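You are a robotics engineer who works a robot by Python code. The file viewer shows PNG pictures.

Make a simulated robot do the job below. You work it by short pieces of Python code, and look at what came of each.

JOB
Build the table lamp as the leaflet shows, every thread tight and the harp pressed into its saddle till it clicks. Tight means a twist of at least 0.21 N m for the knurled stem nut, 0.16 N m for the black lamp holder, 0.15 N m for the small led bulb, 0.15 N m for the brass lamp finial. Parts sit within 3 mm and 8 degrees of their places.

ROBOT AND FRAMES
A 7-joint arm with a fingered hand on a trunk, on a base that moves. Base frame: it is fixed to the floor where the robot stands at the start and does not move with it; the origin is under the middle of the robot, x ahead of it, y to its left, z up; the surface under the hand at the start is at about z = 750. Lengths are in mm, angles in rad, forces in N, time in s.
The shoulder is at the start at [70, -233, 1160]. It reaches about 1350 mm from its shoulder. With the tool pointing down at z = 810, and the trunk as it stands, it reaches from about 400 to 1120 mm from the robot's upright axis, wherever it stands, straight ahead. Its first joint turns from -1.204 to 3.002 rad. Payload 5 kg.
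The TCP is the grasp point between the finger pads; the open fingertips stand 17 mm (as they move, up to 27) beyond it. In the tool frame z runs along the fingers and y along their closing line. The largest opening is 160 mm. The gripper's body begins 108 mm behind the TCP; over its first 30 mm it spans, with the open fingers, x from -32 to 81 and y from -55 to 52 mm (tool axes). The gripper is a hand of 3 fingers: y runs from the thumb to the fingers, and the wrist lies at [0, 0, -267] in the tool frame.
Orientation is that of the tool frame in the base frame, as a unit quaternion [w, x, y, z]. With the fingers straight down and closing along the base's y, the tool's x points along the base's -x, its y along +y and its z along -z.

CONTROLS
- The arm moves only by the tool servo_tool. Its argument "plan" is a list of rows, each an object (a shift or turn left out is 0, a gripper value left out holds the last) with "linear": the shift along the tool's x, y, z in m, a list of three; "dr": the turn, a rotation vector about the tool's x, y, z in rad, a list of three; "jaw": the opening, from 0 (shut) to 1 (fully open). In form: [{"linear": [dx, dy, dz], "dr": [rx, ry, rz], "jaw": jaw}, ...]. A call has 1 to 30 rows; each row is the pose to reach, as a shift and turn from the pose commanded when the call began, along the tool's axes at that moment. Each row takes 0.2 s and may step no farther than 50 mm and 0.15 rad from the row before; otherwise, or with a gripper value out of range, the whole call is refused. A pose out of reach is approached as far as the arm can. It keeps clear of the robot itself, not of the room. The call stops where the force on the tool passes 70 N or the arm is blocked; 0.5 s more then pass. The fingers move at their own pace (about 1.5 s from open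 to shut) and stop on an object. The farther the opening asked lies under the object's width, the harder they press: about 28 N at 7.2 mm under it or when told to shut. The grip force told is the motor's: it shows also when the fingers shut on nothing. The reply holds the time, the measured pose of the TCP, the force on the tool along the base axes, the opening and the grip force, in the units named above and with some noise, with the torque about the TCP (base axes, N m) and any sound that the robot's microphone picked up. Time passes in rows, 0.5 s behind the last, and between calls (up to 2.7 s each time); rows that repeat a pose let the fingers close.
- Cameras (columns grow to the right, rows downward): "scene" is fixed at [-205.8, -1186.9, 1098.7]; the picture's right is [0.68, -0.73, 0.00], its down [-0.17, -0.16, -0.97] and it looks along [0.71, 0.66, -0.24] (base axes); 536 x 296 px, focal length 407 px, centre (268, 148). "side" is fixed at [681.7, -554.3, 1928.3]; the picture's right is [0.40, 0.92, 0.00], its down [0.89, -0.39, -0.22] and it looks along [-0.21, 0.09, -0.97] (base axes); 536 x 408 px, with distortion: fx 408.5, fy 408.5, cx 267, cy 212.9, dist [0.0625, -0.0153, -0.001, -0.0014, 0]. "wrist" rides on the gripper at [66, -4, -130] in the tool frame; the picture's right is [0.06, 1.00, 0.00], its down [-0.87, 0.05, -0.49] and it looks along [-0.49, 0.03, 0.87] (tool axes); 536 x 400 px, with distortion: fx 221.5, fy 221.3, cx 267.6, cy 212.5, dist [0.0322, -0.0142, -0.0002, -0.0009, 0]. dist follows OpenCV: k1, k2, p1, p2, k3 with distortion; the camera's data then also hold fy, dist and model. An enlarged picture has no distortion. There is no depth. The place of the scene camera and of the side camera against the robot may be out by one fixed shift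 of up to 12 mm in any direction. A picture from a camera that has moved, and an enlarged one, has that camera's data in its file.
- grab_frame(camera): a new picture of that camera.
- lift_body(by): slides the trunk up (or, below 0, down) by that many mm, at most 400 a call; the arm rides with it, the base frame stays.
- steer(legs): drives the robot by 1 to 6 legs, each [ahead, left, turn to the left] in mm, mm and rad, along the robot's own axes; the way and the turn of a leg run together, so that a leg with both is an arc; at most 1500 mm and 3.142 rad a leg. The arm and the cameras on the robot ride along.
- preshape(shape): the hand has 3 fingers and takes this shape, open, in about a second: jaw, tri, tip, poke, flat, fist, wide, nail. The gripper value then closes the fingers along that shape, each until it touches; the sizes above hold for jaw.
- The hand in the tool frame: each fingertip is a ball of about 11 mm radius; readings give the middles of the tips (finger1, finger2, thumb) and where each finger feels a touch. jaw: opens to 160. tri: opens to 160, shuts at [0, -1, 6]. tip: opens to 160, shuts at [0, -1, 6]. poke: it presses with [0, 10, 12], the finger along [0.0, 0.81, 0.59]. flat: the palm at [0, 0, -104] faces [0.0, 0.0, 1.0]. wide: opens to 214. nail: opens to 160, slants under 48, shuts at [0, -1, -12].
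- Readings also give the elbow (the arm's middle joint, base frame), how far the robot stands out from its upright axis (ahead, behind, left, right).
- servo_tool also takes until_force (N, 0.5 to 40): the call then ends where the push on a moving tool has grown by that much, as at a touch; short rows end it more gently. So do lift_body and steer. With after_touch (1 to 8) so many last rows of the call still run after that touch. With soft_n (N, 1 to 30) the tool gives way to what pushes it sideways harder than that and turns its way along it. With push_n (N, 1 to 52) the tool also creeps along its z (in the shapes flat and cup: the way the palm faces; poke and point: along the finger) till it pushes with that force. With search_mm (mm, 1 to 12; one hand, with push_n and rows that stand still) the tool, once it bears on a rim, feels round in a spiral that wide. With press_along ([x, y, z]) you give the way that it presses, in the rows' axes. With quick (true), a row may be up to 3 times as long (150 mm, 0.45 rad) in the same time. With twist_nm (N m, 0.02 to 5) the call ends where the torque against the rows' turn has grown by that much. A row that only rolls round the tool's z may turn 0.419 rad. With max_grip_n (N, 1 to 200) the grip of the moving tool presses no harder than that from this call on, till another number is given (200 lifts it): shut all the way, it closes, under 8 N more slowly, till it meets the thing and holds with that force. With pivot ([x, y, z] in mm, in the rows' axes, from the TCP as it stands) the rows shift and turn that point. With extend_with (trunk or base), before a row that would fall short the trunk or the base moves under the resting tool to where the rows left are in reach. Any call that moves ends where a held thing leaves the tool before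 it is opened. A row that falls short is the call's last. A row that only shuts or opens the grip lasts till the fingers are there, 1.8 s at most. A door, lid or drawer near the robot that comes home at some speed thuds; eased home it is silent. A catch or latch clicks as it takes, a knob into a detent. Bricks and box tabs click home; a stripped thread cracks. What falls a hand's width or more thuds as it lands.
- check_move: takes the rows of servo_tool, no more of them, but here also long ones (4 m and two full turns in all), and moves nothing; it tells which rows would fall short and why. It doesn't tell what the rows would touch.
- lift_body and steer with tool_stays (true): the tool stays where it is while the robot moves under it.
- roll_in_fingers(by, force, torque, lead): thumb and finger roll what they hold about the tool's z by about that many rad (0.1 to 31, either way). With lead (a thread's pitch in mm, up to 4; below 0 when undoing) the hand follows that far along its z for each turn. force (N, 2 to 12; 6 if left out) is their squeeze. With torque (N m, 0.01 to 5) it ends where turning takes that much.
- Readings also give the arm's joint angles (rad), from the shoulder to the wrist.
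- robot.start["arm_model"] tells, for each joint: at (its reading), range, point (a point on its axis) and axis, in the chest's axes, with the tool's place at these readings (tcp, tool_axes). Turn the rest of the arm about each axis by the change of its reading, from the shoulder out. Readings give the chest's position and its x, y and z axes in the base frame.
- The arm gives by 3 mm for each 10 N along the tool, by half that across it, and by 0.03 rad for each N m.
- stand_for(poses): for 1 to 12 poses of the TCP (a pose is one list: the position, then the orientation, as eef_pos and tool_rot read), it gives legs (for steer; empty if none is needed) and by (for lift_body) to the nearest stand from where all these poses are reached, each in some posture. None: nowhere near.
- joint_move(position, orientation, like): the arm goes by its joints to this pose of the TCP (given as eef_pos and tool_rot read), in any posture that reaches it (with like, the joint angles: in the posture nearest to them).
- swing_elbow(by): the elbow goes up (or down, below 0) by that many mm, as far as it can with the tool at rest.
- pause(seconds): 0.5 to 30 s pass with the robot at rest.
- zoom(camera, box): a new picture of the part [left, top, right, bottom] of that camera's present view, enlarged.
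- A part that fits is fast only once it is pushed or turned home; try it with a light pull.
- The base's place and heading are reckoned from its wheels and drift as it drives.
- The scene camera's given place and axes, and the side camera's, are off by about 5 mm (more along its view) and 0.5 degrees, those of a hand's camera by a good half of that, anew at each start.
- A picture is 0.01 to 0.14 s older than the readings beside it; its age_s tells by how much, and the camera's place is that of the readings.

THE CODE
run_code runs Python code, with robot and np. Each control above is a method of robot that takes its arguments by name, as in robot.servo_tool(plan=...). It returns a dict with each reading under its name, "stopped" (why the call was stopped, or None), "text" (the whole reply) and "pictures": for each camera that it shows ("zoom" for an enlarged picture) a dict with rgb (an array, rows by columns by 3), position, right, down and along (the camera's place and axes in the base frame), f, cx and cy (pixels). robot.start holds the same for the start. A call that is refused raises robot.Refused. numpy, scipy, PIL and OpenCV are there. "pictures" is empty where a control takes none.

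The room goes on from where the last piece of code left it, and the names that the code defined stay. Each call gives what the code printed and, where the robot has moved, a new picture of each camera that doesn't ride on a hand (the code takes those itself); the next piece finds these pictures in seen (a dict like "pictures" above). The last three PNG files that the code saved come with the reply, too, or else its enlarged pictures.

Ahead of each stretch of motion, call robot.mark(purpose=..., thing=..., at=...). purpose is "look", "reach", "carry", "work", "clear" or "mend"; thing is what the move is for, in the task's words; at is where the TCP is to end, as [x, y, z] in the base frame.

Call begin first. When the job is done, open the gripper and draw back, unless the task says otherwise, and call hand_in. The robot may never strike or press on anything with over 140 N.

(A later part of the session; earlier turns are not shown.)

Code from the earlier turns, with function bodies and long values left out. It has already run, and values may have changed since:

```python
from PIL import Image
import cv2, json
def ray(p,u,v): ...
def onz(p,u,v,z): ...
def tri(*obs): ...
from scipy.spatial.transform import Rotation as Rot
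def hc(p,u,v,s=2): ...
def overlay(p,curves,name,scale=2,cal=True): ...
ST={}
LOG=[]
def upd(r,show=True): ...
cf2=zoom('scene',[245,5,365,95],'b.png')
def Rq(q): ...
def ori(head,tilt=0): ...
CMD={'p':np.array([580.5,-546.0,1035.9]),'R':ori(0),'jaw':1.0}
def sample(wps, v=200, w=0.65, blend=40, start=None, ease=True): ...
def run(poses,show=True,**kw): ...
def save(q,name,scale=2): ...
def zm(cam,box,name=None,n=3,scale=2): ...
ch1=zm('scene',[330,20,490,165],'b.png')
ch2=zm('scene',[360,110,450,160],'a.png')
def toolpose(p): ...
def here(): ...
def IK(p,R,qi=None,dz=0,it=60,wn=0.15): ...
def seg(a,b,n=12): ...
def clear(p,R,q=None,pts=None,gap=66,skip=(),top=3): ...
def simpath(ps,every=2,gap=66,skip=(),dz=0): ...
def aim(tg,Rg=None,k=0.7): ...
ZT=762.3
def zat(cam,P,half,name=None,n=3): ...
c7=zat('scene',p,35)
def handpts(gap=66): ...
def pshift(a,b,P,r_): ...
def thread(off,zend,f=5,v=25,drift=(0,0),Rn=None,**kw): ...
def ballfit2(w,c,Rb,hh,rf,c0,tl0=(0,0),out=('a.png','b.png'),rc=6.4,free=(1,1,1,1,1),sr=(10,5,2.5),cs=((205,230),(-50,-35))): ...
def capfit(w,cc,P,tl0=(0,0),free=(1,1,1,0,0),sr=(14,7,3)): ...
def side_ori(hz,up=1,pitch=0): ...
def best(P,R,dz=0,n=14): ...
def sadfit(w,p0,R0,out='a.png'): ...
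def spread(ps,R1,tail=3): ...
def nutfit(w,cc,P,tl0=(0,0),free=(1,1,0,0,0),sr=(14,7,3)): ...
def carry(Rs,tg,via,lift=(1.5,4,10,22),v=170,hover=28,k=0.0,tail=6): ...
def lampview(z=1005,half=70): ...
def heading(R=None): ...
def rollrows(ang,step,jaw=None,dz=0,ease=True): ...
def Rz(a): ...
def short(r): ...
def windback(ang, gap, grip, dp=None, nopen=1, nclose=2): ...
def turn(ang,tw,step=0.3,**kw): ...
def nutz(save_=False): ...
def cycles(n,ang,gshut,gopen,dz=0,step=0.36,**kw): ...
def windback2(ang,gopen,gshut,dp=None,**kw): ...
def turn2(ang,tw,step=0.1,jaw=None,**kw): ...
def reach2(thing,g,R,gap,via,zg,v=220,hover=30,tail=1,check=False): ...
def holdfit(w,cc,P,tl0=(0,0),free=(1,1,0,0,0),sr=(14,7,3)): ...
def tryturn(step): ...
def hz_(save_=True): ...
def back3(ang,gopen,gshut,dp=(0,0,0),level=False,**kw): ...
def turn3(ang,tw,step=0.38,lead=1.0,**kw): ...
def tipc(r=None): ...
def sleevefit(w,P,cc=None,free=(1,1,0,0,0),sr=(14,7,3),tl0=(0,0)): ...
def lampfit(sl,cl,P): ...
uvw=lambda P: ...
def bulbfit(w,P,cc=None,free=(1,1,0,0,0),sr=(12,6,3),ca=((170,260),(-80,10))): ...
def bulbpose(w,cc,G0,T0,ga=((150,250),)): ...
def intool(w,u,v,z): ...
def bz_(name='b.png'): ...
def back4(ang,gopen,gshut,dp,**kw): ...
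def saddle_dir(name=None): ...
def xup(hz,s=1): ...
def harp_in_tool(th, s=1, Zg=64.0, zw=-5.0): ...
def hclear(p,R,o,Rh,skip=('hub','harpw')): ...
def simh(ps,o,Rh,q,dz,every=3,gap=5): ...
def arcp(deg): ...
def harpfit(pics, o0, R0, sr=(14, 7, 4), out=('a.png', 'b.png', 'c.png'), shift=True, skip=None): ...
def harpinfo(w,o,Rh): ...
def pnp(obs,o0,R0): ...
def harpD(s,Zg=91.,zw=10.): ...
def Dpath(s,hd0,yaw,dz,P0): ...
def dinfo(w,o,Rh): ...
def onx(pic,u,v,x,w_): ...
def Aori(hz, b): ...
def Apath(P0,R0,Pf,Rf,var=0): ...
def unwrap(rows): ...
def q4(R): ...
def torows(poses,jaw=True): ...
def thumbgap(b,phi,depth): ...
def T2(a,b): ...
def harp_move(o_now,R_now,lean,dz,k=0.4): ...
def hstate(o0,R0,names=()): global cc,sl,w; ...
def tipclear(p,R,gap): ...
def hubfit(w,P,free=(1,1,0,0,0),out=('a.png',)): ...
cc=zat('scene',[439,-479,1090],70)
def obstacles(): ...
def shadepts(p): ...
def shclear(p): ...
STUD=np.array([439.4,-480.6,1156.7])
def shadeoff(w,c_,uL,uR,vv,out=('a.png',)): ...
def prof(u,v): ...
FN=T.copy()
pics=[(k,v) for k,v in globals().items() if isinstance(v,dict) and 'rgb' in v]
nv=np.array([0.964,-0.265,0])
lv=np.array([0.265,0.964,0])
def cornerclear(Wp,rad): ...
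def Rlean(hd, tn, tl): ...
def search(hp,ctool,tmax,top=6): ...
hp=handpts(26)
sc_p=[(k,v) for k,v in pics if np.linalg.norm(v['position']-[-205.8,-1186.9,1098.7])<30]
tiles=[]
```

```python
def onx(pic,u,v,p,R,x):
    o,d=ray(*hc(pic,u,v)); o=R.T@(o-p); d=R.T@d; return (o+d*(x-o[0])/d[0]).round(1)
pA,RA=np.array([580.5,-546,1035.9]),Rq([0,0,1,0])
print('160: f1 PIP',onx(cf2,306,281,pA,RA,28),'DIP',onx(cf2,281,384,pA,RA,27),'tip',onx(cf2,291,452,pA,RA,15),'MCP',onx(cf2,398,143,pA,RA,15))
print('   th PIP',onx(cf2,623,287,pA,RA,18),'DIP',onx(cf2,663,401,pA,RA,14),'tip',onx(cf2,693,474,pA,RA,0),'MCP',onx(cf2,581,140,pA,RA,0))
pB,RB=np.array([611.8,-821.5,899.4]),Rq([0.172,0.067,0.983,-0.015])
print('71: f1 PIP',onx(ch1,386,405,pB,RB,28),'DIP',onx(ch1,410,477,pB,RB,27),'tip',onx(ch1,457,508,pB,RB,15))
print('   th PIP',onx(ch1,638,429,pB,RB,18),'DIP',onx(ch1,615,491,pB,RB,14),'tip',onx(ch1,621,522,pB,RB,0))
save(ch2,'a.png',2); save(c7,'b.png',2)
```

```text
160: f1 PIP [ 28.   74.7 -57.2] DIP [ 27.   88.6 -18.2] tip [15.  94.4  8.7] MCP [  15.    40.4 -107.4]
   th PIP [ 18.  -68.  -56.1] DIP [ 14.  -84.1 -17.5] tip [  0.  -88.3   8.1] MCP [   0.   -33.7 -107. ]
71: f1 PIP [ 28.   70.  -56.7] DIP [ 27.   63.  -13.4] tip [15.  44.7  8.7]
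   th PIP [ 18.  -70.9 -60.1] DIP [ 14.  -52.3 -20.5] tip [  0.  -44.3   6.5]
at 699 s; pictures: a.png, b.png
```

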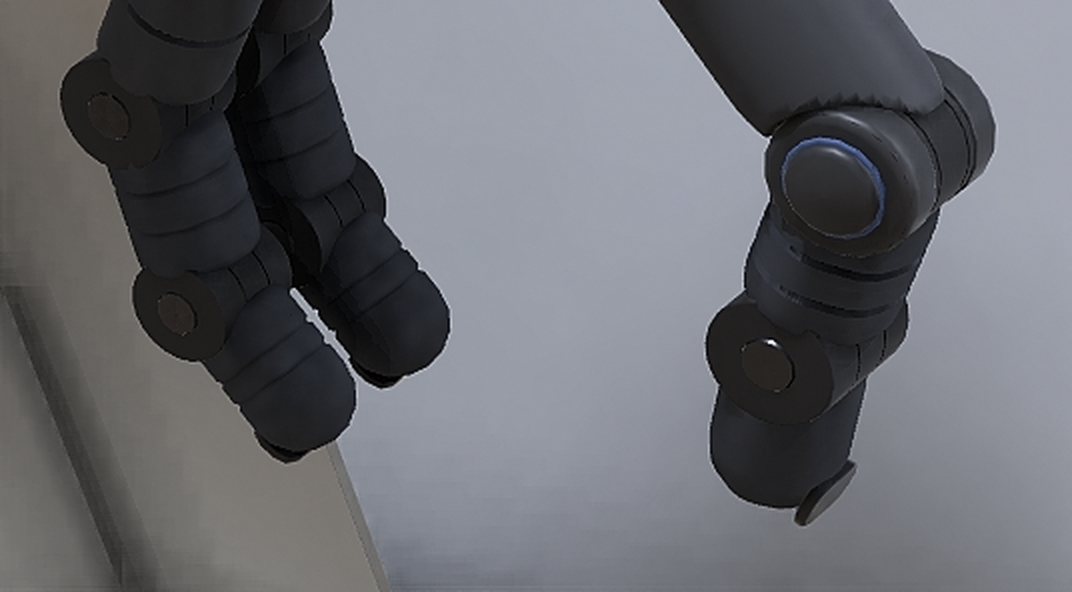

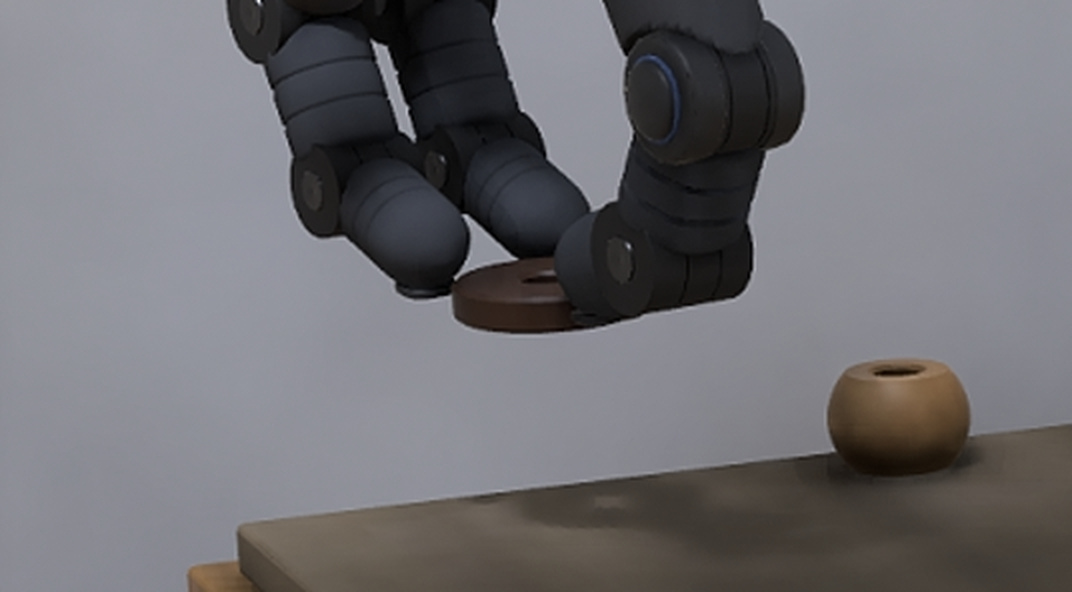

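```python
from scipy.optimize import fsolve
def chain(yt,zt):
    Ls=np.array([61,41.5,27.5])
    def pts(x):
        a=np.array([x[0],x[0]-x[1],x[0]-1.72*x[1]]); return np.array([37,-108.])+np.r_[[[0,0]],np.cumsum(np.stack([Ls*np.sin(a),Ls*np.cos(a)],1),0)],a
    x=fsolve(lambda x:pts(x)[0][-1]-[yt,zt],[0.5,0.6]); return pts(x)
def jawpts(gap,tag=False):
    P=[];tips=[]
    for x,s,r_ in((15,1,11),(-15,1,11),(0,-1,12)):
        J,a=chain(gap/2+11+(s<0),6.2-(s<0)*1.4)
        for k in range(3): P+=[(x,s*q[0],q[1],r_+(2 if k==0 else 0.7 if k==1 else 0)) for q in np.linspace(J[k],J[k+1],7)]
        for k,rr,hw in((1,12.5,3),(2,11.5,3)): P+=[(x+dx*(1 if s>0 else 2),s*J[k][0],J[k][1],rr+(s<0)*2) for dx in(-hw,hw)]
        d=np.array([np.sin(a[2]),np.cos(a[2])]); o=np.array([d[1],-d[0]])
        for f in(0,5,9): q=J[3]+d*f+o*10.3; P+=[(x+dx,s*q[0],q[1],1.5) for dx in(-5,5)]
    n=len(P)
    for x in(-15,15):
        for yy in np.linspace(-38,35,5):
            for z in(-121,-135,-150): P.append((x,yy,z,17))
    P+=[(-41,0,-127,9),(-41,0,-136,9),(68,-4,-132,17),(50,-4,-135,12),(0,0,-185,38),(0,0,-210,38),(0,0,-240,36),(0,0,-267,50)]
    return np.array(P)
for G in(160,120,71,20): print(G,chain(G/2+11,6.2)[0].round(0).tolist(),np.degrees(chain(G/2+11,6.2)[1]).round(0))
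hp=jawpts(160); res=[]
for hd in np.arange(-35,-4,2.5):
    for tl in(0,1.5,3):
        for ox in(2,3,4,5,6,7):
            for oy in(20,21,22,23,24,25):
                R=ori(hd,tl); p=np.r_[FN[:2],ZT+17.9]-R@[-ox,91-oy,6.2]
                m=np.array([99.]*4)
                for up in(0,15,30): m=np.minimum(m,cornerclear(hp[:,:3]@R.T+p+[0,0,up],hp[:,3]))
                kn=min(np.hypot(15-ox,oy),np.hypot(15+ox,oy))-22
                res.append((round(min(m[0]-3,m[1],m[2],kn),1),hd,tl,ox,oy,m.round(1),round(kn,1)))
res.sort(key=lambda a:-a[0])
for a in res[:12]: print(a)
```

```text
160 [[37.0, -108.0], [75.0, -60.0], [89.0, -21.0], [91.0, 6.0]] [39. 19.  5.]
120 [[37.0, -108.0], [76.0, -61.0], [80.0, -20.0], [71.0, 6.0]] [ 40.   6. -19.]
71 [[37.0, -108.0], [70.0, -56.0], [63.0, -15.0], [46.0, 6.0]] [ 32.  -9. -38.]
20 [[37.0, -108.0], [57.0, -50.0], [42.0, -12.0], [21.0, 6.0]] [ 19. -21. -50.]
(np.float64(4.0), np.float64(-15.0), 1.5, 5, 24, array([9.7, 4. , 4.2, 6.4]), np.float64(4.0))
(np.float64(4.0), np.float64(-15.0), 3, 5, 24, array([13.2,  4.7,  4.2,  5.9]), np.float64(4.0))
(np.float64(3.8), np.float64(-20.0), 3, 6, 25, array([20.1,  3.8,  3.8,  5.8]), np.float64(4.6))
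(np.float64(3.8), np.float64(-17.5), 3, 5, 24, array([16.2,  3.8,  4.5,  5.9]), np.float64(4.0))
(np.float64(3.8), np.float64(-15.0), 3, 4, 24, array([12.2,  3.8,  4.2,  5.9]), np.float64(4.4))
(np.float64(3.7), np.float64(-20.0), 1.5, 7, 25, array([17.6,  4.1,  3.7,  6.3]), np.float64(4.2))
(np.float64(3.7), np.float64(-20.0), 3, 7, 25, array([21.1,  4.8,  3.7,  5.7]), np.float64(4.2))
(np.float64(3.7), np.float64(-12.5), 3, 3, 23, array([8.3, 3.7, 4.5, 6. ]), np.float64(3.9))
(np.float64(3.6), np.float64(-20.0), 3, 6, 24, array([20.2,  3.9,  4.8,  5.8]), np.float64(3.6))
(np.float64(3.6), np.float64(-17.5), 1.5, 6, 24, array([13.7,  4.1,  4.5,  6.4]), np.float64(3.6))
(np.float64(3.6), np.float64(-17.5), 3, 6, 24, array([17.2,  4.8,  4.5,  5.8]), np.float64(3.6))
(np.float64(3.6), np.float64(-15.0), 0, 6, 24, array([7.2, 4.3, 4.2, 6.9]), np.float64(3.6))
at 699 s; pictures: none, as the robot has not moved
```

```python
SHN=np.array([439.3,-480.9,1149.])
_ob7=obstacles
def obstacles():
    O=_ob7(); O['shade']=(shadepts(SHN),1); return O
Rg=ori(-16,2); FT=np.array([-5,91-23.5,6.2])
gF=np.r_[FN[:2],ZT+18.3]-Rg@FT; g=gF-lv*10+[0,0,34]; print(gF,g)
p0,R0=CMD['p'].copy(),CMD['R']
up=[(p0+[0,0,z],R0,1.0) for z in(8,26,46)]
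ps=sample([(p0+[15,-30,62],None,160),([570,-720,1190],None,160),(g-lv*14-nv*10+[0,0,130],None,160),(g,None,160)],v=240,blend=60,start=up[-1])
ps=up+spread(ps,Rg,4)+[(g,Rg,1.0)]
simpath(ps,1); print(robot.check_move(plan=torows(ps[:30]+[(gF,Rg,1.0)],False))['text'])
for a,b,_ in ps[-8:]: print(np.round(cornerclear(hp[:,:3]@b.T+a,hp[:,3]),0))
```

```text
[ 701.98402536 -844.15252687  786.62172564] [ 699.33402536 -853.79252687  820.62172564]
0 [ 438. -481. 1157.] e0 m0.31 j4 [ 0.3  2.1 -0.6  2.2 -1.1  0.3  1.2] [ 102. -689. 1689.] [(4, 'shade'), (58, 'harpw'), (79, 'globe')]
1 [ 438. -481. 1175.] e0 m0.31 j4 [ 0.3  2.2 -0.6  2.2 -1.1  0.3  1.2] [  95. -682. 1705.] [(12, 'shade'), (67, 'harpw'), (91, 'globe')]
2 [ 438. -481. 1195.] e0 m0.31 j4 [ 0.3  2.2 -0.6  2.2 -1.1  0.4  1.2] [  87. -674. 1719.] [(29, 'shade'), (80, 'harpw'), (105, 'globe')]
3 [ 448. -502. 1205.] e0 m0.34 j2 [ 0.3  2.2 -0.6  2.2 -1.1  0.4  1.2] [  81. -671. 1727.] [(37, 'shade'), (71, 'harpw'), (103, 'globe')]
4 [ 471. -543. 1207.] e0 m0.34 j2 [ 0.3  2.2 -0.6  2.1 -1.1  0.4  1.1] [  84. -669. 1728.] [(39, 'shade'), (57, 'harpw'), (96, 'globe')]
5 [ 494. -584. 1203.] e0 m0.35 j2 [ 0.3  2.2 -0.7  2.  -1.1  0.4  1. ] [  95. -668. 1725.] [(35, 'shade'), (69, 'harpw'), (100, 'globe')]
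6 [ 517. -625. 1199.] e0 m0.36 j2 [ 0.3  2.2 -0.7  1.9 -1.   0.5  0.9] [ 109. -667. 1720.] [(41, 'shade'), (95, 'harpw'), (120, 'globe')]
7 [ 540. -666. 1195.] e0 m0.38 j2 [ 0.2  2.2 -0.7  1.7 -1.   0.5  0.8] [ 126. -665. 1714.] [(71, 'shade'), (124, 'harpw'), (149, 'globe')]
8 [ 562. -704. 1185.] e0 m0.41 j2 [ 0.1  2.2 -0.7  1.6 -1.   0.5  0.7] [ 147. -664. 1703.] [(106, 'shade'), (143, 'leaflet'), (153, 'harpw')]
9 [ 582. -735. 1162.] e0 m0.45 j2 [ 0.1  2.1 -0.7  1.5 -1.   0.5  0.7] [ 171. -666. 1683.] [(117, 'leaflet'), (136, 'shade'), (155, 'wall')]
10 [ 601. -758. 1126.] e0 m0.50 j2 [ 0.   2.1 -0.7  1.5 -1.   0.5  0.6] [ 195. -670. 1656.] [(81, 'leaflet'), (131, 'wall'), (139, 'strut0.2')]
11 [ 619. -781. 1089.] e0 m0.54 j5 [-0.1  2.  -0.6  1.4 -0.9  0.5  0.6] [ 219. -672. 1625.] [(46, 'leaflet'), (108, 'wall'), (109, 'strut0.2')]
12 [ 637. -804. 1051.] e0 m0.57 j5 [-0.2  2.  -0.5  1.3 -0.9  0.6  0.6] [ 244. -673. 1590.] [(30, 'leaflet'), (84, 'wall'), (88, 'strut0.2')]
13 [ 655. -826. 1014.] e0 m0.59 j5 [-0.4  1.9 -0.4  1.1 -0.9  0.6  0.5] [ 269. -669. 1553.] [(36, 'leaflet'), (61, 'wall'), (88, 'strut0.2')]
14 [ 673. -847.  976.] e0 m0.52 j1 [-0.6  1.9 -0.2  1.  -0.8  0.6  0.5] [ 297. -659. 1517.] [(39, 'wall'), (44, 'leaflet'), (105, 'strut0.2')]
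15 [ 685. -859.  934.] e0 m0.26 j1 [-0.9  1.9 -0.1  0.9 -0.7  0.7  0.6] [ 322. -646. 1485.] [(24, 'wall'), (44, 'leaflet'), (113, 'rail')]
16 [ 692. -859.  889.] e0 m0.05 j1 [-1.1  1.9 -0.   0.9 -0.6  0.7  0.7] [ 342. -632. 1456.] [(17, 'wall'), (34, 'leaflet'), (67, 'rail')]
17 [ 697. -856.  842.] e123 m0.00 j1 [-1.2  1.9 -0.1  0.9 -0.3  0.8  0.9] [ 360. -614. 1458.] [(7, 'wall'), (20, 'leaflet'), (24, 'rail')]
18 [ 699. -854.  821.] e191 m0.00 j1 [-1.2  2.  -0.1  0.9 -0.2  0.8  1. ] [ 366. -608. 1462.] [(-5, 'wall'), (7, 'finial'), (10, 'rail')]
19 [ 699. -854.  821.] e191 m0.00 j1 [-1.2  2.  -0.1  0.9 -0.2  0.8  1. ] [ 367. -606. 1463.] [(-5, 'wall'), (7, 'finial'), (10, 'rail')]
would fall short: row 18, 19, 20, 21 (row 18: joint 1 at its end (1 is at the shoulder); short by 22.0 mm and 0.0 rad; another posture of the arm reaches the last pose; with extend_with the robot looks for a place from which the rows are in reach)
fingertips at the last pose, as now bent (base frame): [[713.0, -761.0, 779.0], [742.0, -768.0, 781.0], [682.0, -924.0, 781.0]]
[ 84. 243.  29. 271.]
[ 61. 200.  32. 234.]
[ 39. 158.  36. 196.]
[ 24. 114.  34. 154.]
[ 17.  68.  23. 109.]
[14. 23. 17. 62.]
[12.  8. 16. 41.]
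[12.  8. 16. 41.]
at 699 s; pictures: scene, side
```

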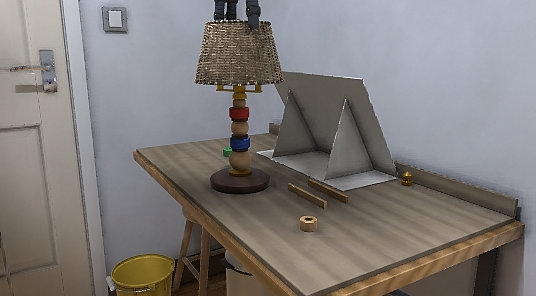

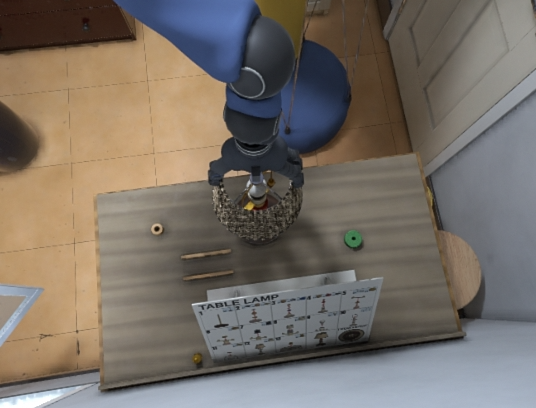

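```python
for D in(120,160,200):
    A=g-lv*4-nv*4+[0,0,D]
    ps=sample([(p0+[15,-30,62],None,160),([570,-730,1190],None,160),(A-lv*10-nv*14+[0,0,50],None,160),(A,None,160)],v=240,blend=60,start=up[-1])
    ps=up+spread(ps,Rg,2)+[(A,Rg,1.0)]
    print('D',D); q=simpath(ps,6); print(robot.check_move(plan=torows(ps[:30]+[(gF+[0,0,D],Rg,1.0)],False))['text'].split('\n')[0])
    for P_ in(g,gF):
        q,e,pts_=IK(P_,Rg,q,dz=-D,it=30,wn=0.1); print('   ',e.round(1) if hasattr(e,'round') else e,q.round(2),pts_[3].round(0),clear(P_,Rg,q,pts_,160,('finial',),top=5))
        arm=np.concatenate([seg(pts_[5],pts_[4],3),seg(pts_[4],pts_[3],10)]); print('   arm to leaflet',round((np.linalg.norm(arm[:,None]-obstacles()['leaflet'][0][None],axis=2)).min()-54),'shade',round((np.linalg.norm(arm[:,None]-obstacles()['shade'][0][None],axis=2)).min()-54))
```

```text
D 120
0 [ 438. -481. 1157.] e0 m0.31 j4 [ 0.3  2.1 -0.6  2.2 -1.1  0.3  1.2] [ 102. -689. 1689.] [(4, 'shade'), (58, 'harpw'), (79, 'globe')]
6 [ 513. -623. 1200.] e0 m0.36 j2 [ 0.3  2.2 -0.7  1.9 -1.   0.5  0.9] [ 105. -668. 1721.] [(39, 'shade'), (92, 'harpw'), (117, 'globe')]
12 [ 634. -809. 1072.] e0 m0.56 j5 [-0.2  2.  -0.6  1.3 -0.9  0.6  0.5] [ 239. -670. 1603.] [(41, 'leaflet'), (86, 'wall'), (107, 'strut0.2')]
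17 [ 694. -857.  941.] e0 m0.24 j1 [-0.9  1.9 -0.1  0.9 -0.7  0.7  0.6] [ 331. -637. 1490.] [(16, 'wall'), (50, 'leaflet'), (117, 'rail')]
every row is in reach
    0.0 [-0.93  1.92 -0.13  0.92 -0.64  0.73  0.62] [ 336. -632. 1371.] [(10, 'rail'), (12, 'wall'), (17, 'leaflet'), (40, 'table'), (138, 'strut0.2')]
   arm to leaflet 111 shade 142
    0.0 [-1.03  1.92 -0.09  0.93 -0.55  0.73  0.7 ] [ 346. -625. 1355.] [(5, 'leaflet'), (6, 'table'), (8, 'rail'), (12, 'wall'), (121, 'shade')]
   arm to leaflet 82 shade 122
D 160
0 [ 438. -481. 1157.] e0 m0.31 j4 [ 0.3  2.1 -0.6  2.2 -1.1  0.3  1.2] [ 102. -689. 1689.] [(4, 'shade'), (58, 'harpw'), (79, 'globe')]
6 [ 515. -627. 1200.] e0 m0.36 j2 [ 0.3  2.2 -0.7  1.9 -1.   0.5  0.9] [ 106. -668. 1720.] [(41, 'shade'), (94, 'harpw'), (120, 'globe')]
12 [ 649. -826. 1074.] e0 m0.56 j5 [-0.3  2.  -0.5  1.2 -0.9  0.6  0.5] [ 254. -664. 1596.] [(58, 'leaflet'), (68, 'wall'), (120, 'strut0.2')]
16 [ 694. -857.  981.] e0 m0.37 j1 [-0.8  1.9 -0.2  0.9 -0.7  0.7  0.5] [ 322. -640. 1513.] [(16, 'wall'), (66, 'leaflet'), (121, 'strut0.2')]
every row is in reach
    0.0 [-0.8   1.93 -0.19  0.94 -0.72  0.73  0.56] [ 327. -635. 1354.] [(10, 'rail'), (12, 'wall'), (17, 'leaflet'), (40, 'table'), (135, 'shade')]
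   arm to leaflet 111 shade 136
    0.0 [-0.9   1.92 -0.14  0.95 -0.66  0.72  0.62] [ 335. -631. 1338.] [(5, 'leaflet'), (6, 'table'), (8, 'rail'), (12, 'wall'), (116, 'shade')]
   arm to leaflet 83 shade 117
D 200
0 [ 438. -481. 1157.] e0 m0.31 j4 [ 0.3  2.1 -0.6  2.2 -1.1  0.3  1.2] [ 102. -689. 1689.] [(4, 'shade'), (58, 'harpw'), (79, 'globe')]
6 [ 512. -621. 1200.] e0 m0.36 j2 [ 0.3  2.2 -0.7  1.9 -1.   0.5  0.9] [ 104. -668. 1721.] [(38, 'shade'), (90, 'harpw'), (116, 'globe')]
12 [ 648. -825. 1104.] e0 m0.55 j5 [-0.2  2.  -0.5  1.2 -0.9  0.7  0.5] [ 250. -658. 1615.] [(69, 'wall'), (78, 'leaflet'), (142, 'strut0.2')]
16 [ 694. -857. 1021.] e0 m0.48 j1 [-0.7  1.9 -0.3  1.  -0.8  0.7  0.5] [ 315. -639. 1538.] [(16, 'wall'), (83, 'leaflet'), (127, 'strut0.2')]
every row is in reach
    0.0 [-0.7   1.95 -0.26  0.96 -0.78  0.75  0.53] [ 320. -635. 1338.] [(10, 'rail'), (12, 'wall'), (17, 'leaflet'), (40, 'table'), (126, 'shade')]
   arm to leaflet 111 shade 127
    0.0 [-0.78  1.94 -0.2   0.96 -0.73  0.72  0.57] [ 326. -634. 1322.] [(5, 'leaflet'), (6, 'table'), (8, 'rail'), (12, 'wall'), (109, 'shade')]
   arm to leaflet 81 shade 110
at 699 s; pictures: scene, side
```

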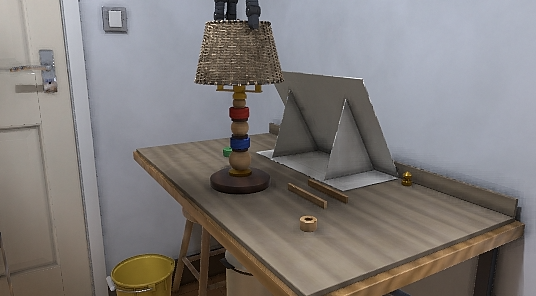

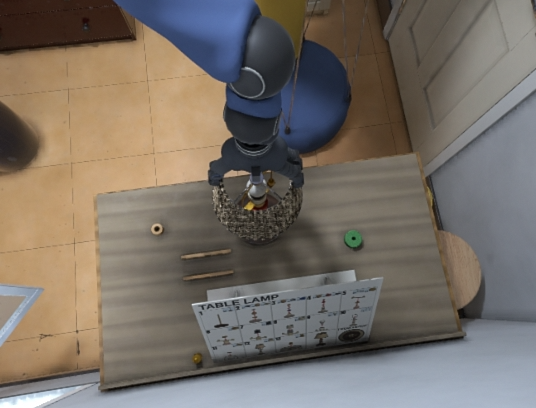

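```python
robot.mark(purpose='clear',thing='shade',at=[float(p0[0]),float(p0[1]),1195.])
r=upd(robot.preshape(shape='jaw')); CMD['jaw']=1.0
w=zat('wrist',STUD-[0,0,10],170,'w.png'); c_=zm('scene',[179,0,299,100],'c.png',n=4)
```

```text
clock: 700.1 | eef_pos: [438.9, -481.4, 1148.8] | tool_rot: [0.001, 0.17, 0.985, -0.003] | force: [1.0, 1.0, 0.0] | wrist_torque: [-0.01, -0.04, 0.0] | finger_gap: 159.1 | gripper_force: 0.1 | fingertips: [[14.6, 89.2, 7.3], [-14.8, 89.6, 5.6], [-0.5, -90.6, 6.2]] | elbow: [101.6, -694.3, 1681.6]
at 700 s; pictures: scene, side, w.png, c.png
```

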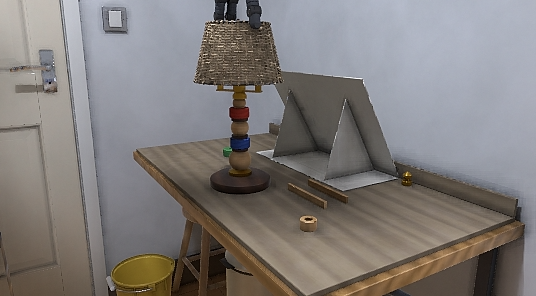

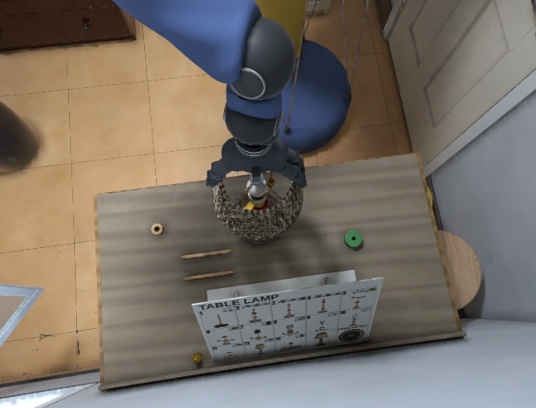

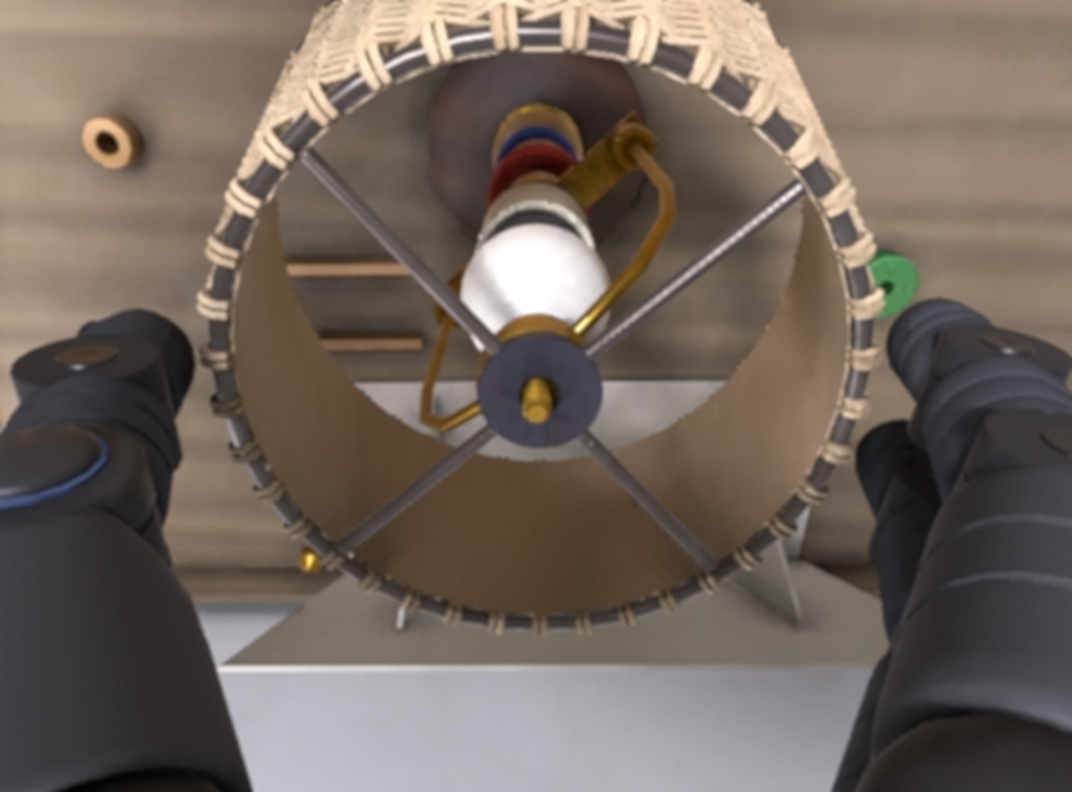

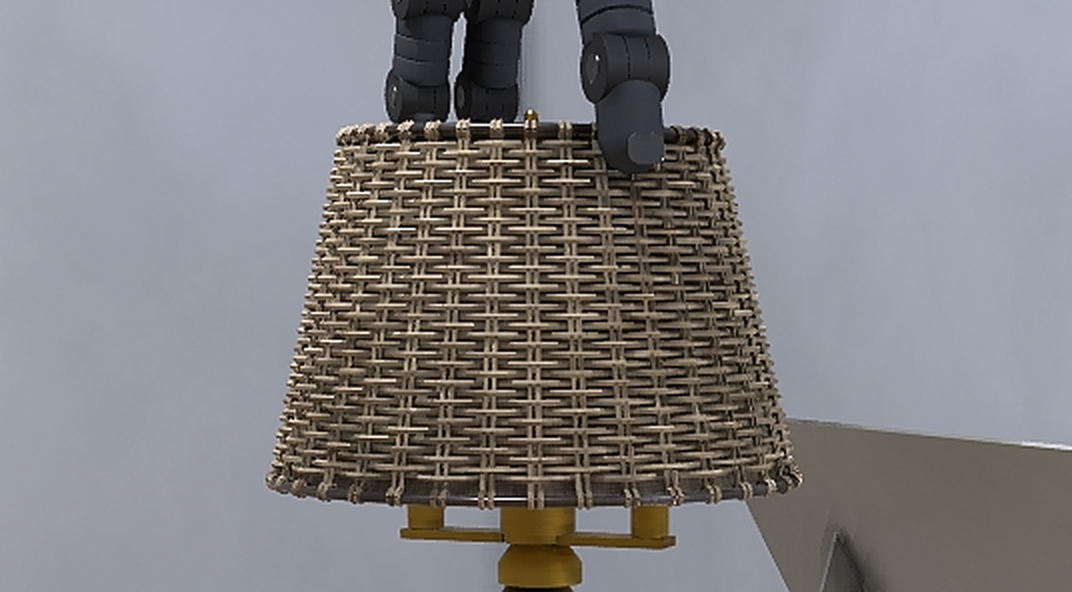

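```python
D=150; p0,R0=CMD['p'].copy(),CMD['R']
A=g-lv*3-nv*3+[0,0,D+5]
up=[(p0+[0.7,0,z],R0,1.0) for z in(8,26,46)]
pc,Rc=aim(A,Rg,0)
ps=sample([(p0+[15,-30,62],None,160),([570,-730,1190],None,160),(A-lv*10-nv*14+[0,0,50],None,160),(A,None,160)],v=240,blend=60,start=up[-1])
ps=up+spread(ps,Rc,2)
robot.mark(purpose='reach',thing='brass lamp finial',at=[float(a) for a in gF])
r=run(ps); p,Rh=here(); print('off',(p-A).round(1),np.round(cornerclear(hp[:,:3]@Rh.T+p-[0,0,D],hp[:,3]),1))
if not r['stopped'] and min(cornerclear(hp[:,:3]@Rh.T+p-[0,0,D],hp[:,3]))>6:
    r=upd(robot.lift_body(by=-D)); CMD['p']=CMD['p']+[0,0,-D]
    print(here()[0]-CMD['p'],r['joint angles'])
    w=zat('wrist',FN-[0,0,15],110,'w.png'); c_=zat('scene',FN+[0,0,10],45,'c.png',n=4); s_=zat('side',FN,40,'a.png',n=4)
```

```text
clock: 704.4 | eef_pos: [700.7, -855.5, 975.3] | tool_rot: [0.016, 0.137, 0.99, -0.002] | force: [0.2, -0.4, 0.5] | wrist_torque: [0.01, 0.01, -0.03] | finger_gap: 158.3 | gripper_force: 0.0 | fingertips: [[14.8, 89.2, 6.6], [-14.8, 89.6, 5.6], [0.5, -92.2, 4.7]] | elbow: [319.0, -636.3, 1519.8] | joints allow a turn about the tool's z of: [2.793, -4.712]
off [5.7 0.8 0.7] [ 9.2  9.1 15.5 46.4]
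clock: 706.7 | eef_pos: [699.9, -853.7, 827.2] | tool_rot: [0.017, 0.137, 0.99, -0.001] | force: [0.4, -0.5, 0.3] | wrist_torque: [0.0, 0.0, 0.02] | finger_gap: 158.3 | gripper_force: 0.1 | fingertips: [[14.8, 89.2, 6.6], [-14.8, 89.6, 5.6], [0.5, -92.2, 4.7]] | elbow: [318.2, -637.6, 1376.4]
[5.52187759 1.54685474 1.24141377] [-0.742, 1.925, -0.232, 0.974, -0.721, 0.71, 0.565]
at 707 s; pictures: scene, side, w.png, c.png, a.png
```

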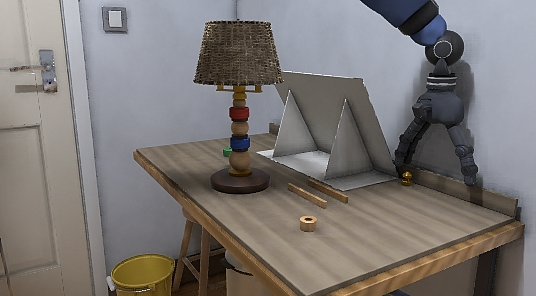

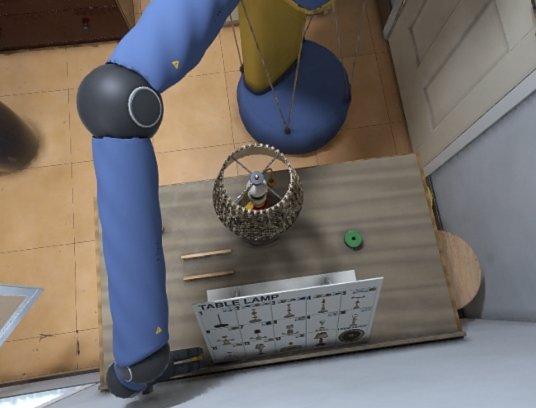

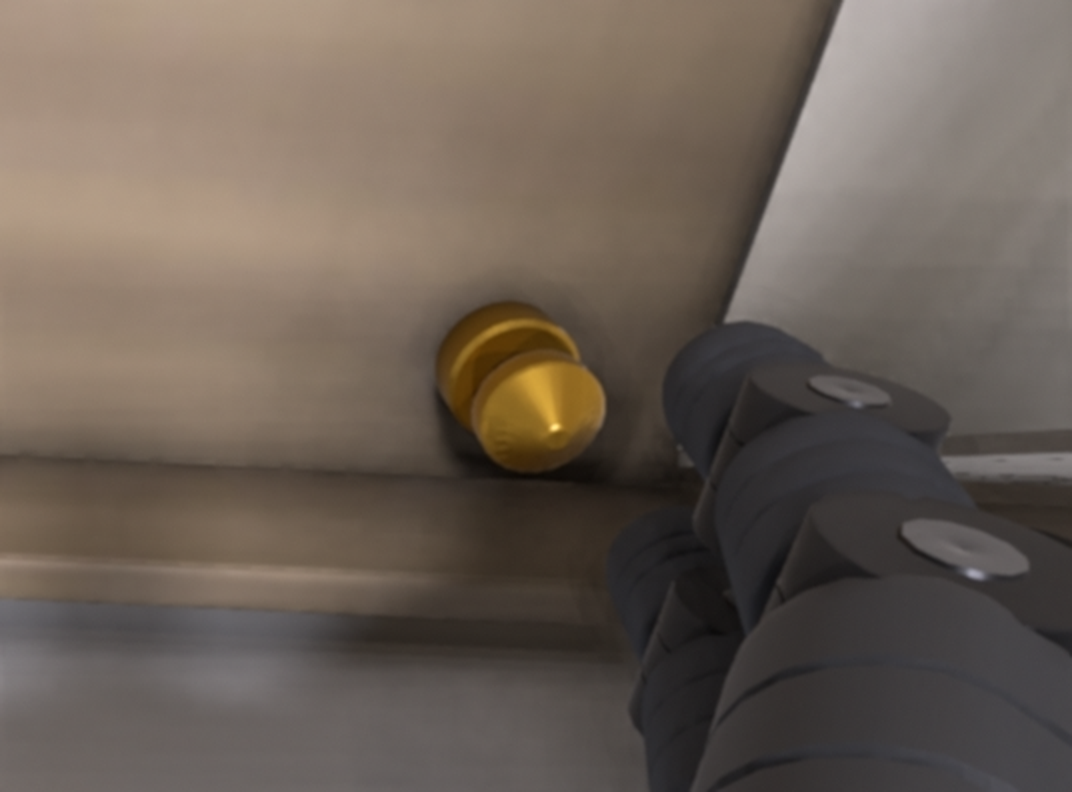

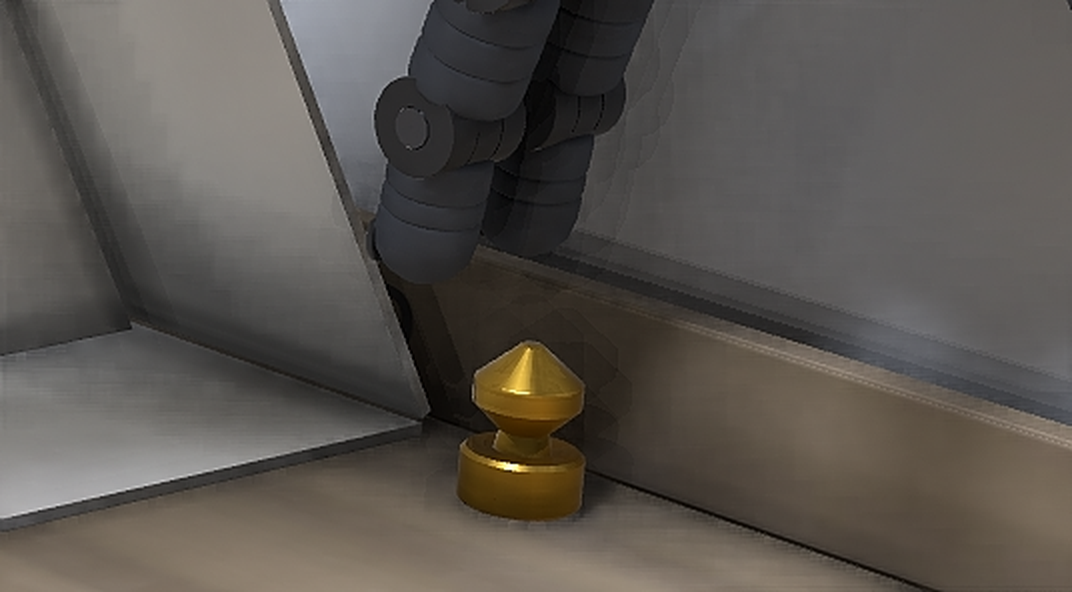

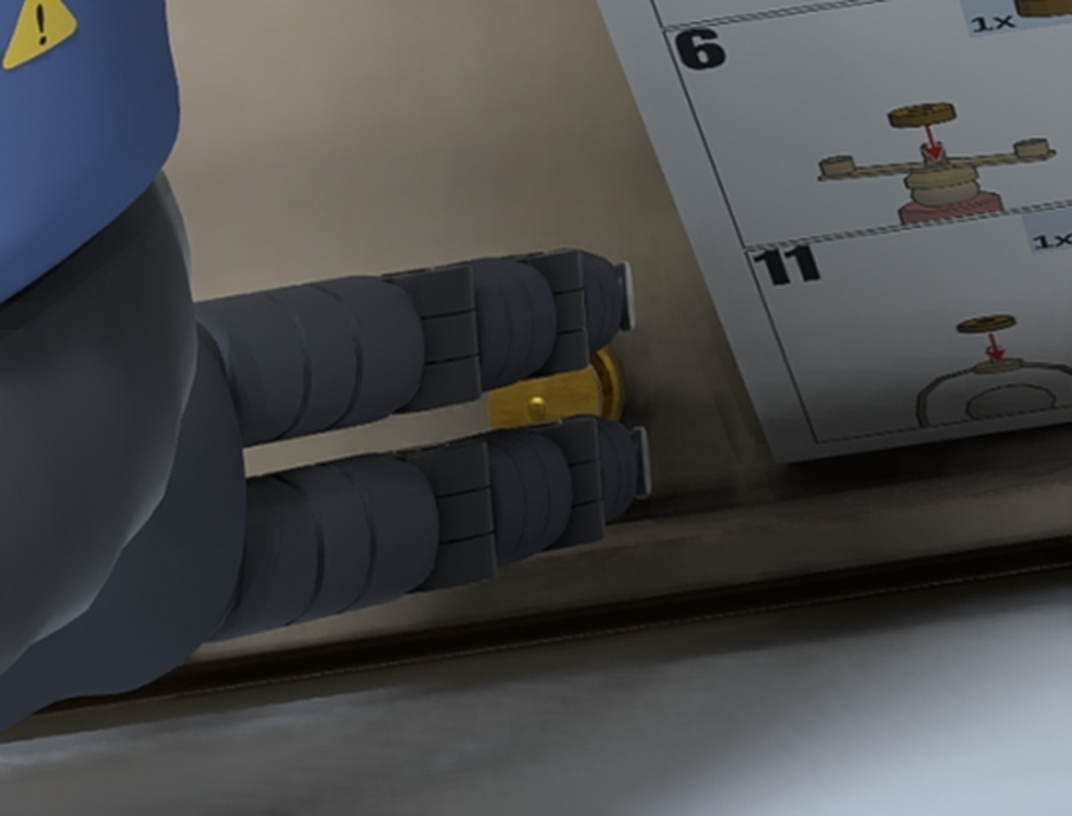

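```python
p,Rh=toolpose(w); print(p.round(1),here()[0].round(1),CMD['p'].round(1))
Fw=onz(*hc(w,555,431),ZT+35.2); print('finial by wrist',Fw.round(1),'tool',(Rh.T@(Fw-p)).round(1),'n,l',Fw@nv,Fw@lv)
for uv in[(0,455),(330,470),(650,485)]: Q=onz(*hc(w,*uv),ZT); print('rail foot n',(Q@nv).round(1))
for uv in[(0,560),(400,573)]: Q=onz(*hc(w,*uv),ZT+45); print('rail top n',(Q@nv).round(1))
for uv in[(842,0),(725,318),(680,450)]: Q=onz(*hc(w,*uv),ZT+3); print('sheet edge n,l',(Q@nv).round(1),(Q@lv).round(1))
print('tri',tri(hc(w,555,431),hc(c_,530,342),hc(s_,537,407)))
# front finger's ball and DIP from fixed cameras
B,e=tri(hc(c_,425,237),hc(s_,583,299)); print('ball1',B.round(1),e,'by arm',(p+Rh@ST['fingertips'][0]).round(1))
W_=hp[:,:3]@Rh.T+p
overlay(c_,[W_[:120]],'c.png'); overlay(s_,[W_[:120]],'a.png')
```

```text
[ 702.  -854.8  826.6] [ 701.2 -854.3  826.9] [ 695.6 -855.9  825.6]
finial by wrist [ 724.7 -783.4  797.5] tool [-1.2 74.8 29.4] n,l 906.167673854036 -563.15149033793
rail foot n 935.3
rail foot n 935.0
rail foot n 934.9
rail top n 931.2
rail top n 930.1
sheet edge n,l 840.7 -521.7
sheet edge n,l 896.1 -521.5
sheet edge n,l 924.8 -520.6
tri (array([ 725.09381145, -781.37324761,  797.04783186]), [np.float64(1.7677091345030462), np.float64(1.0378743467097522), np.float64(0.9280091615070348)])
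ball1 [ 709.8 -761.8  819.6] [np.float64(0.9324648348360561), np.float64(0.932464834836027)] by arm [ 712.4 -765.   819.8]
at 707 s; pictures: c.png, a.png
```

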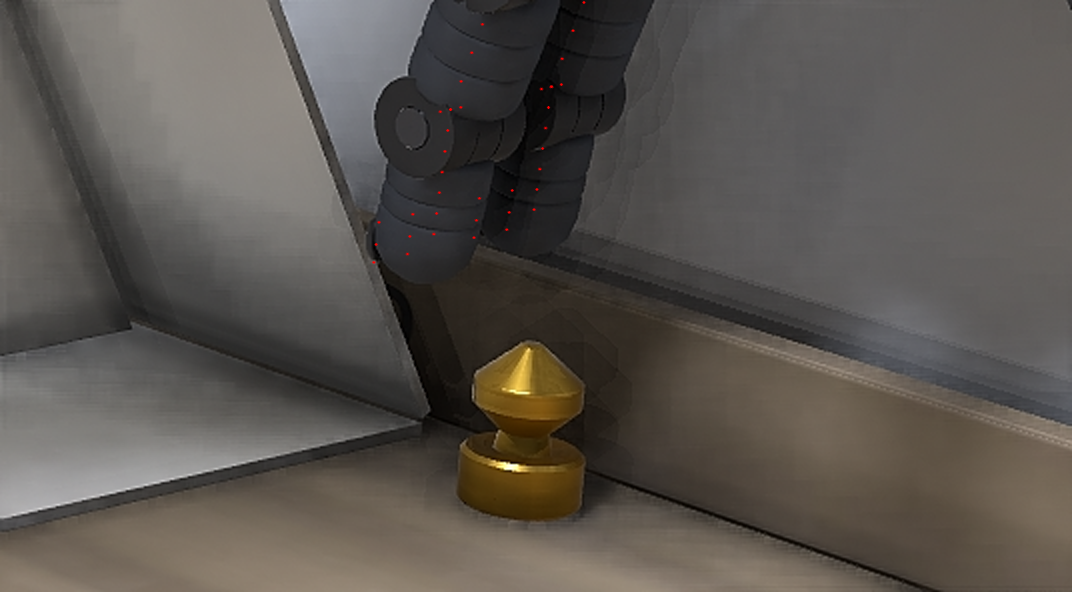

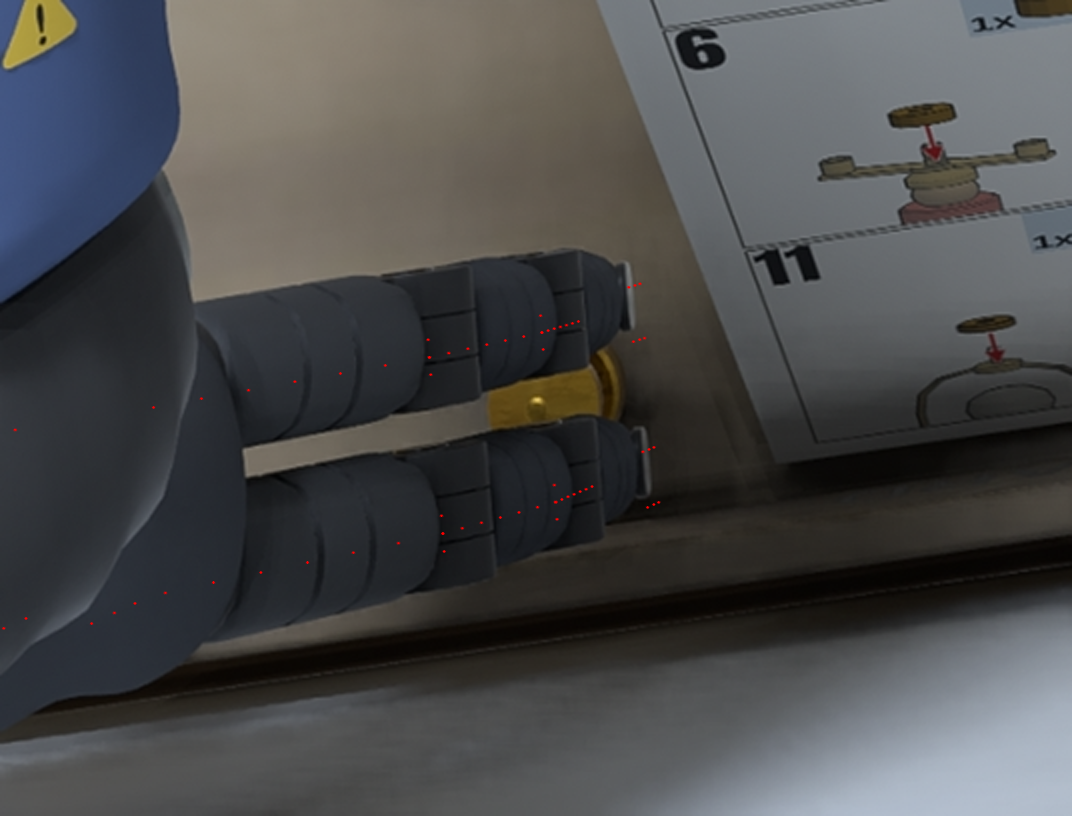

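```python
p,Rh=here(); e=p-CMD['p']; print('e',e.round(1))
d=lv*8.8-nv*0.7+0.25*e*[1,1,0]; p0,R0=CMD['p'].copy(),CMD['R']
r=run([(p0+d*a+[0,0,-z],R0,1.0) for a,z in((0.55,4),(1,11),(1,18),(1,21))])
w=zat('wrist',FN-[0,0,15],110,'w.png'); c_=zat('scene',FN+[0,0,10],45,'c.png',n=4); s_=zat('side',FN,40,'a.png',n=4)
p2,Rh=here(); print(p2.round(1),'moved n,l',((p2-p)@nv).round(1),((p2-p)@lv).round(1),'e',(p2-CMD['p']).round(1))
```

```text
e [5.5 1.5 1.2]
clock: 708.5 | eef_pos: [703.9, -844.0, 806.8] | tool_rot: [0.017, 0.137, 0.99, -0.001] | force: [0.0, 0.5, 1.1] | wrist_torque: [0.02, 0.05, -0.02] | finger_gap: 158.3 | gripper_force: 0.0 | fingertips: [[14.8, 89.2, 6.6], [-14.8, 89.6, 5.6], [0.5, -92.2, 4.7]] | elbow: [325.6, -636.1, 1361.9] | joints allow a turn about the tool's z of: [2.793, -4.538]
[ 703.8 -844.   806.2] moved n,l -0.2 10.6 e [5.1 2.8 1.6]
at 709 s; pictures: scene, side, w.png, c.png, a.png
```

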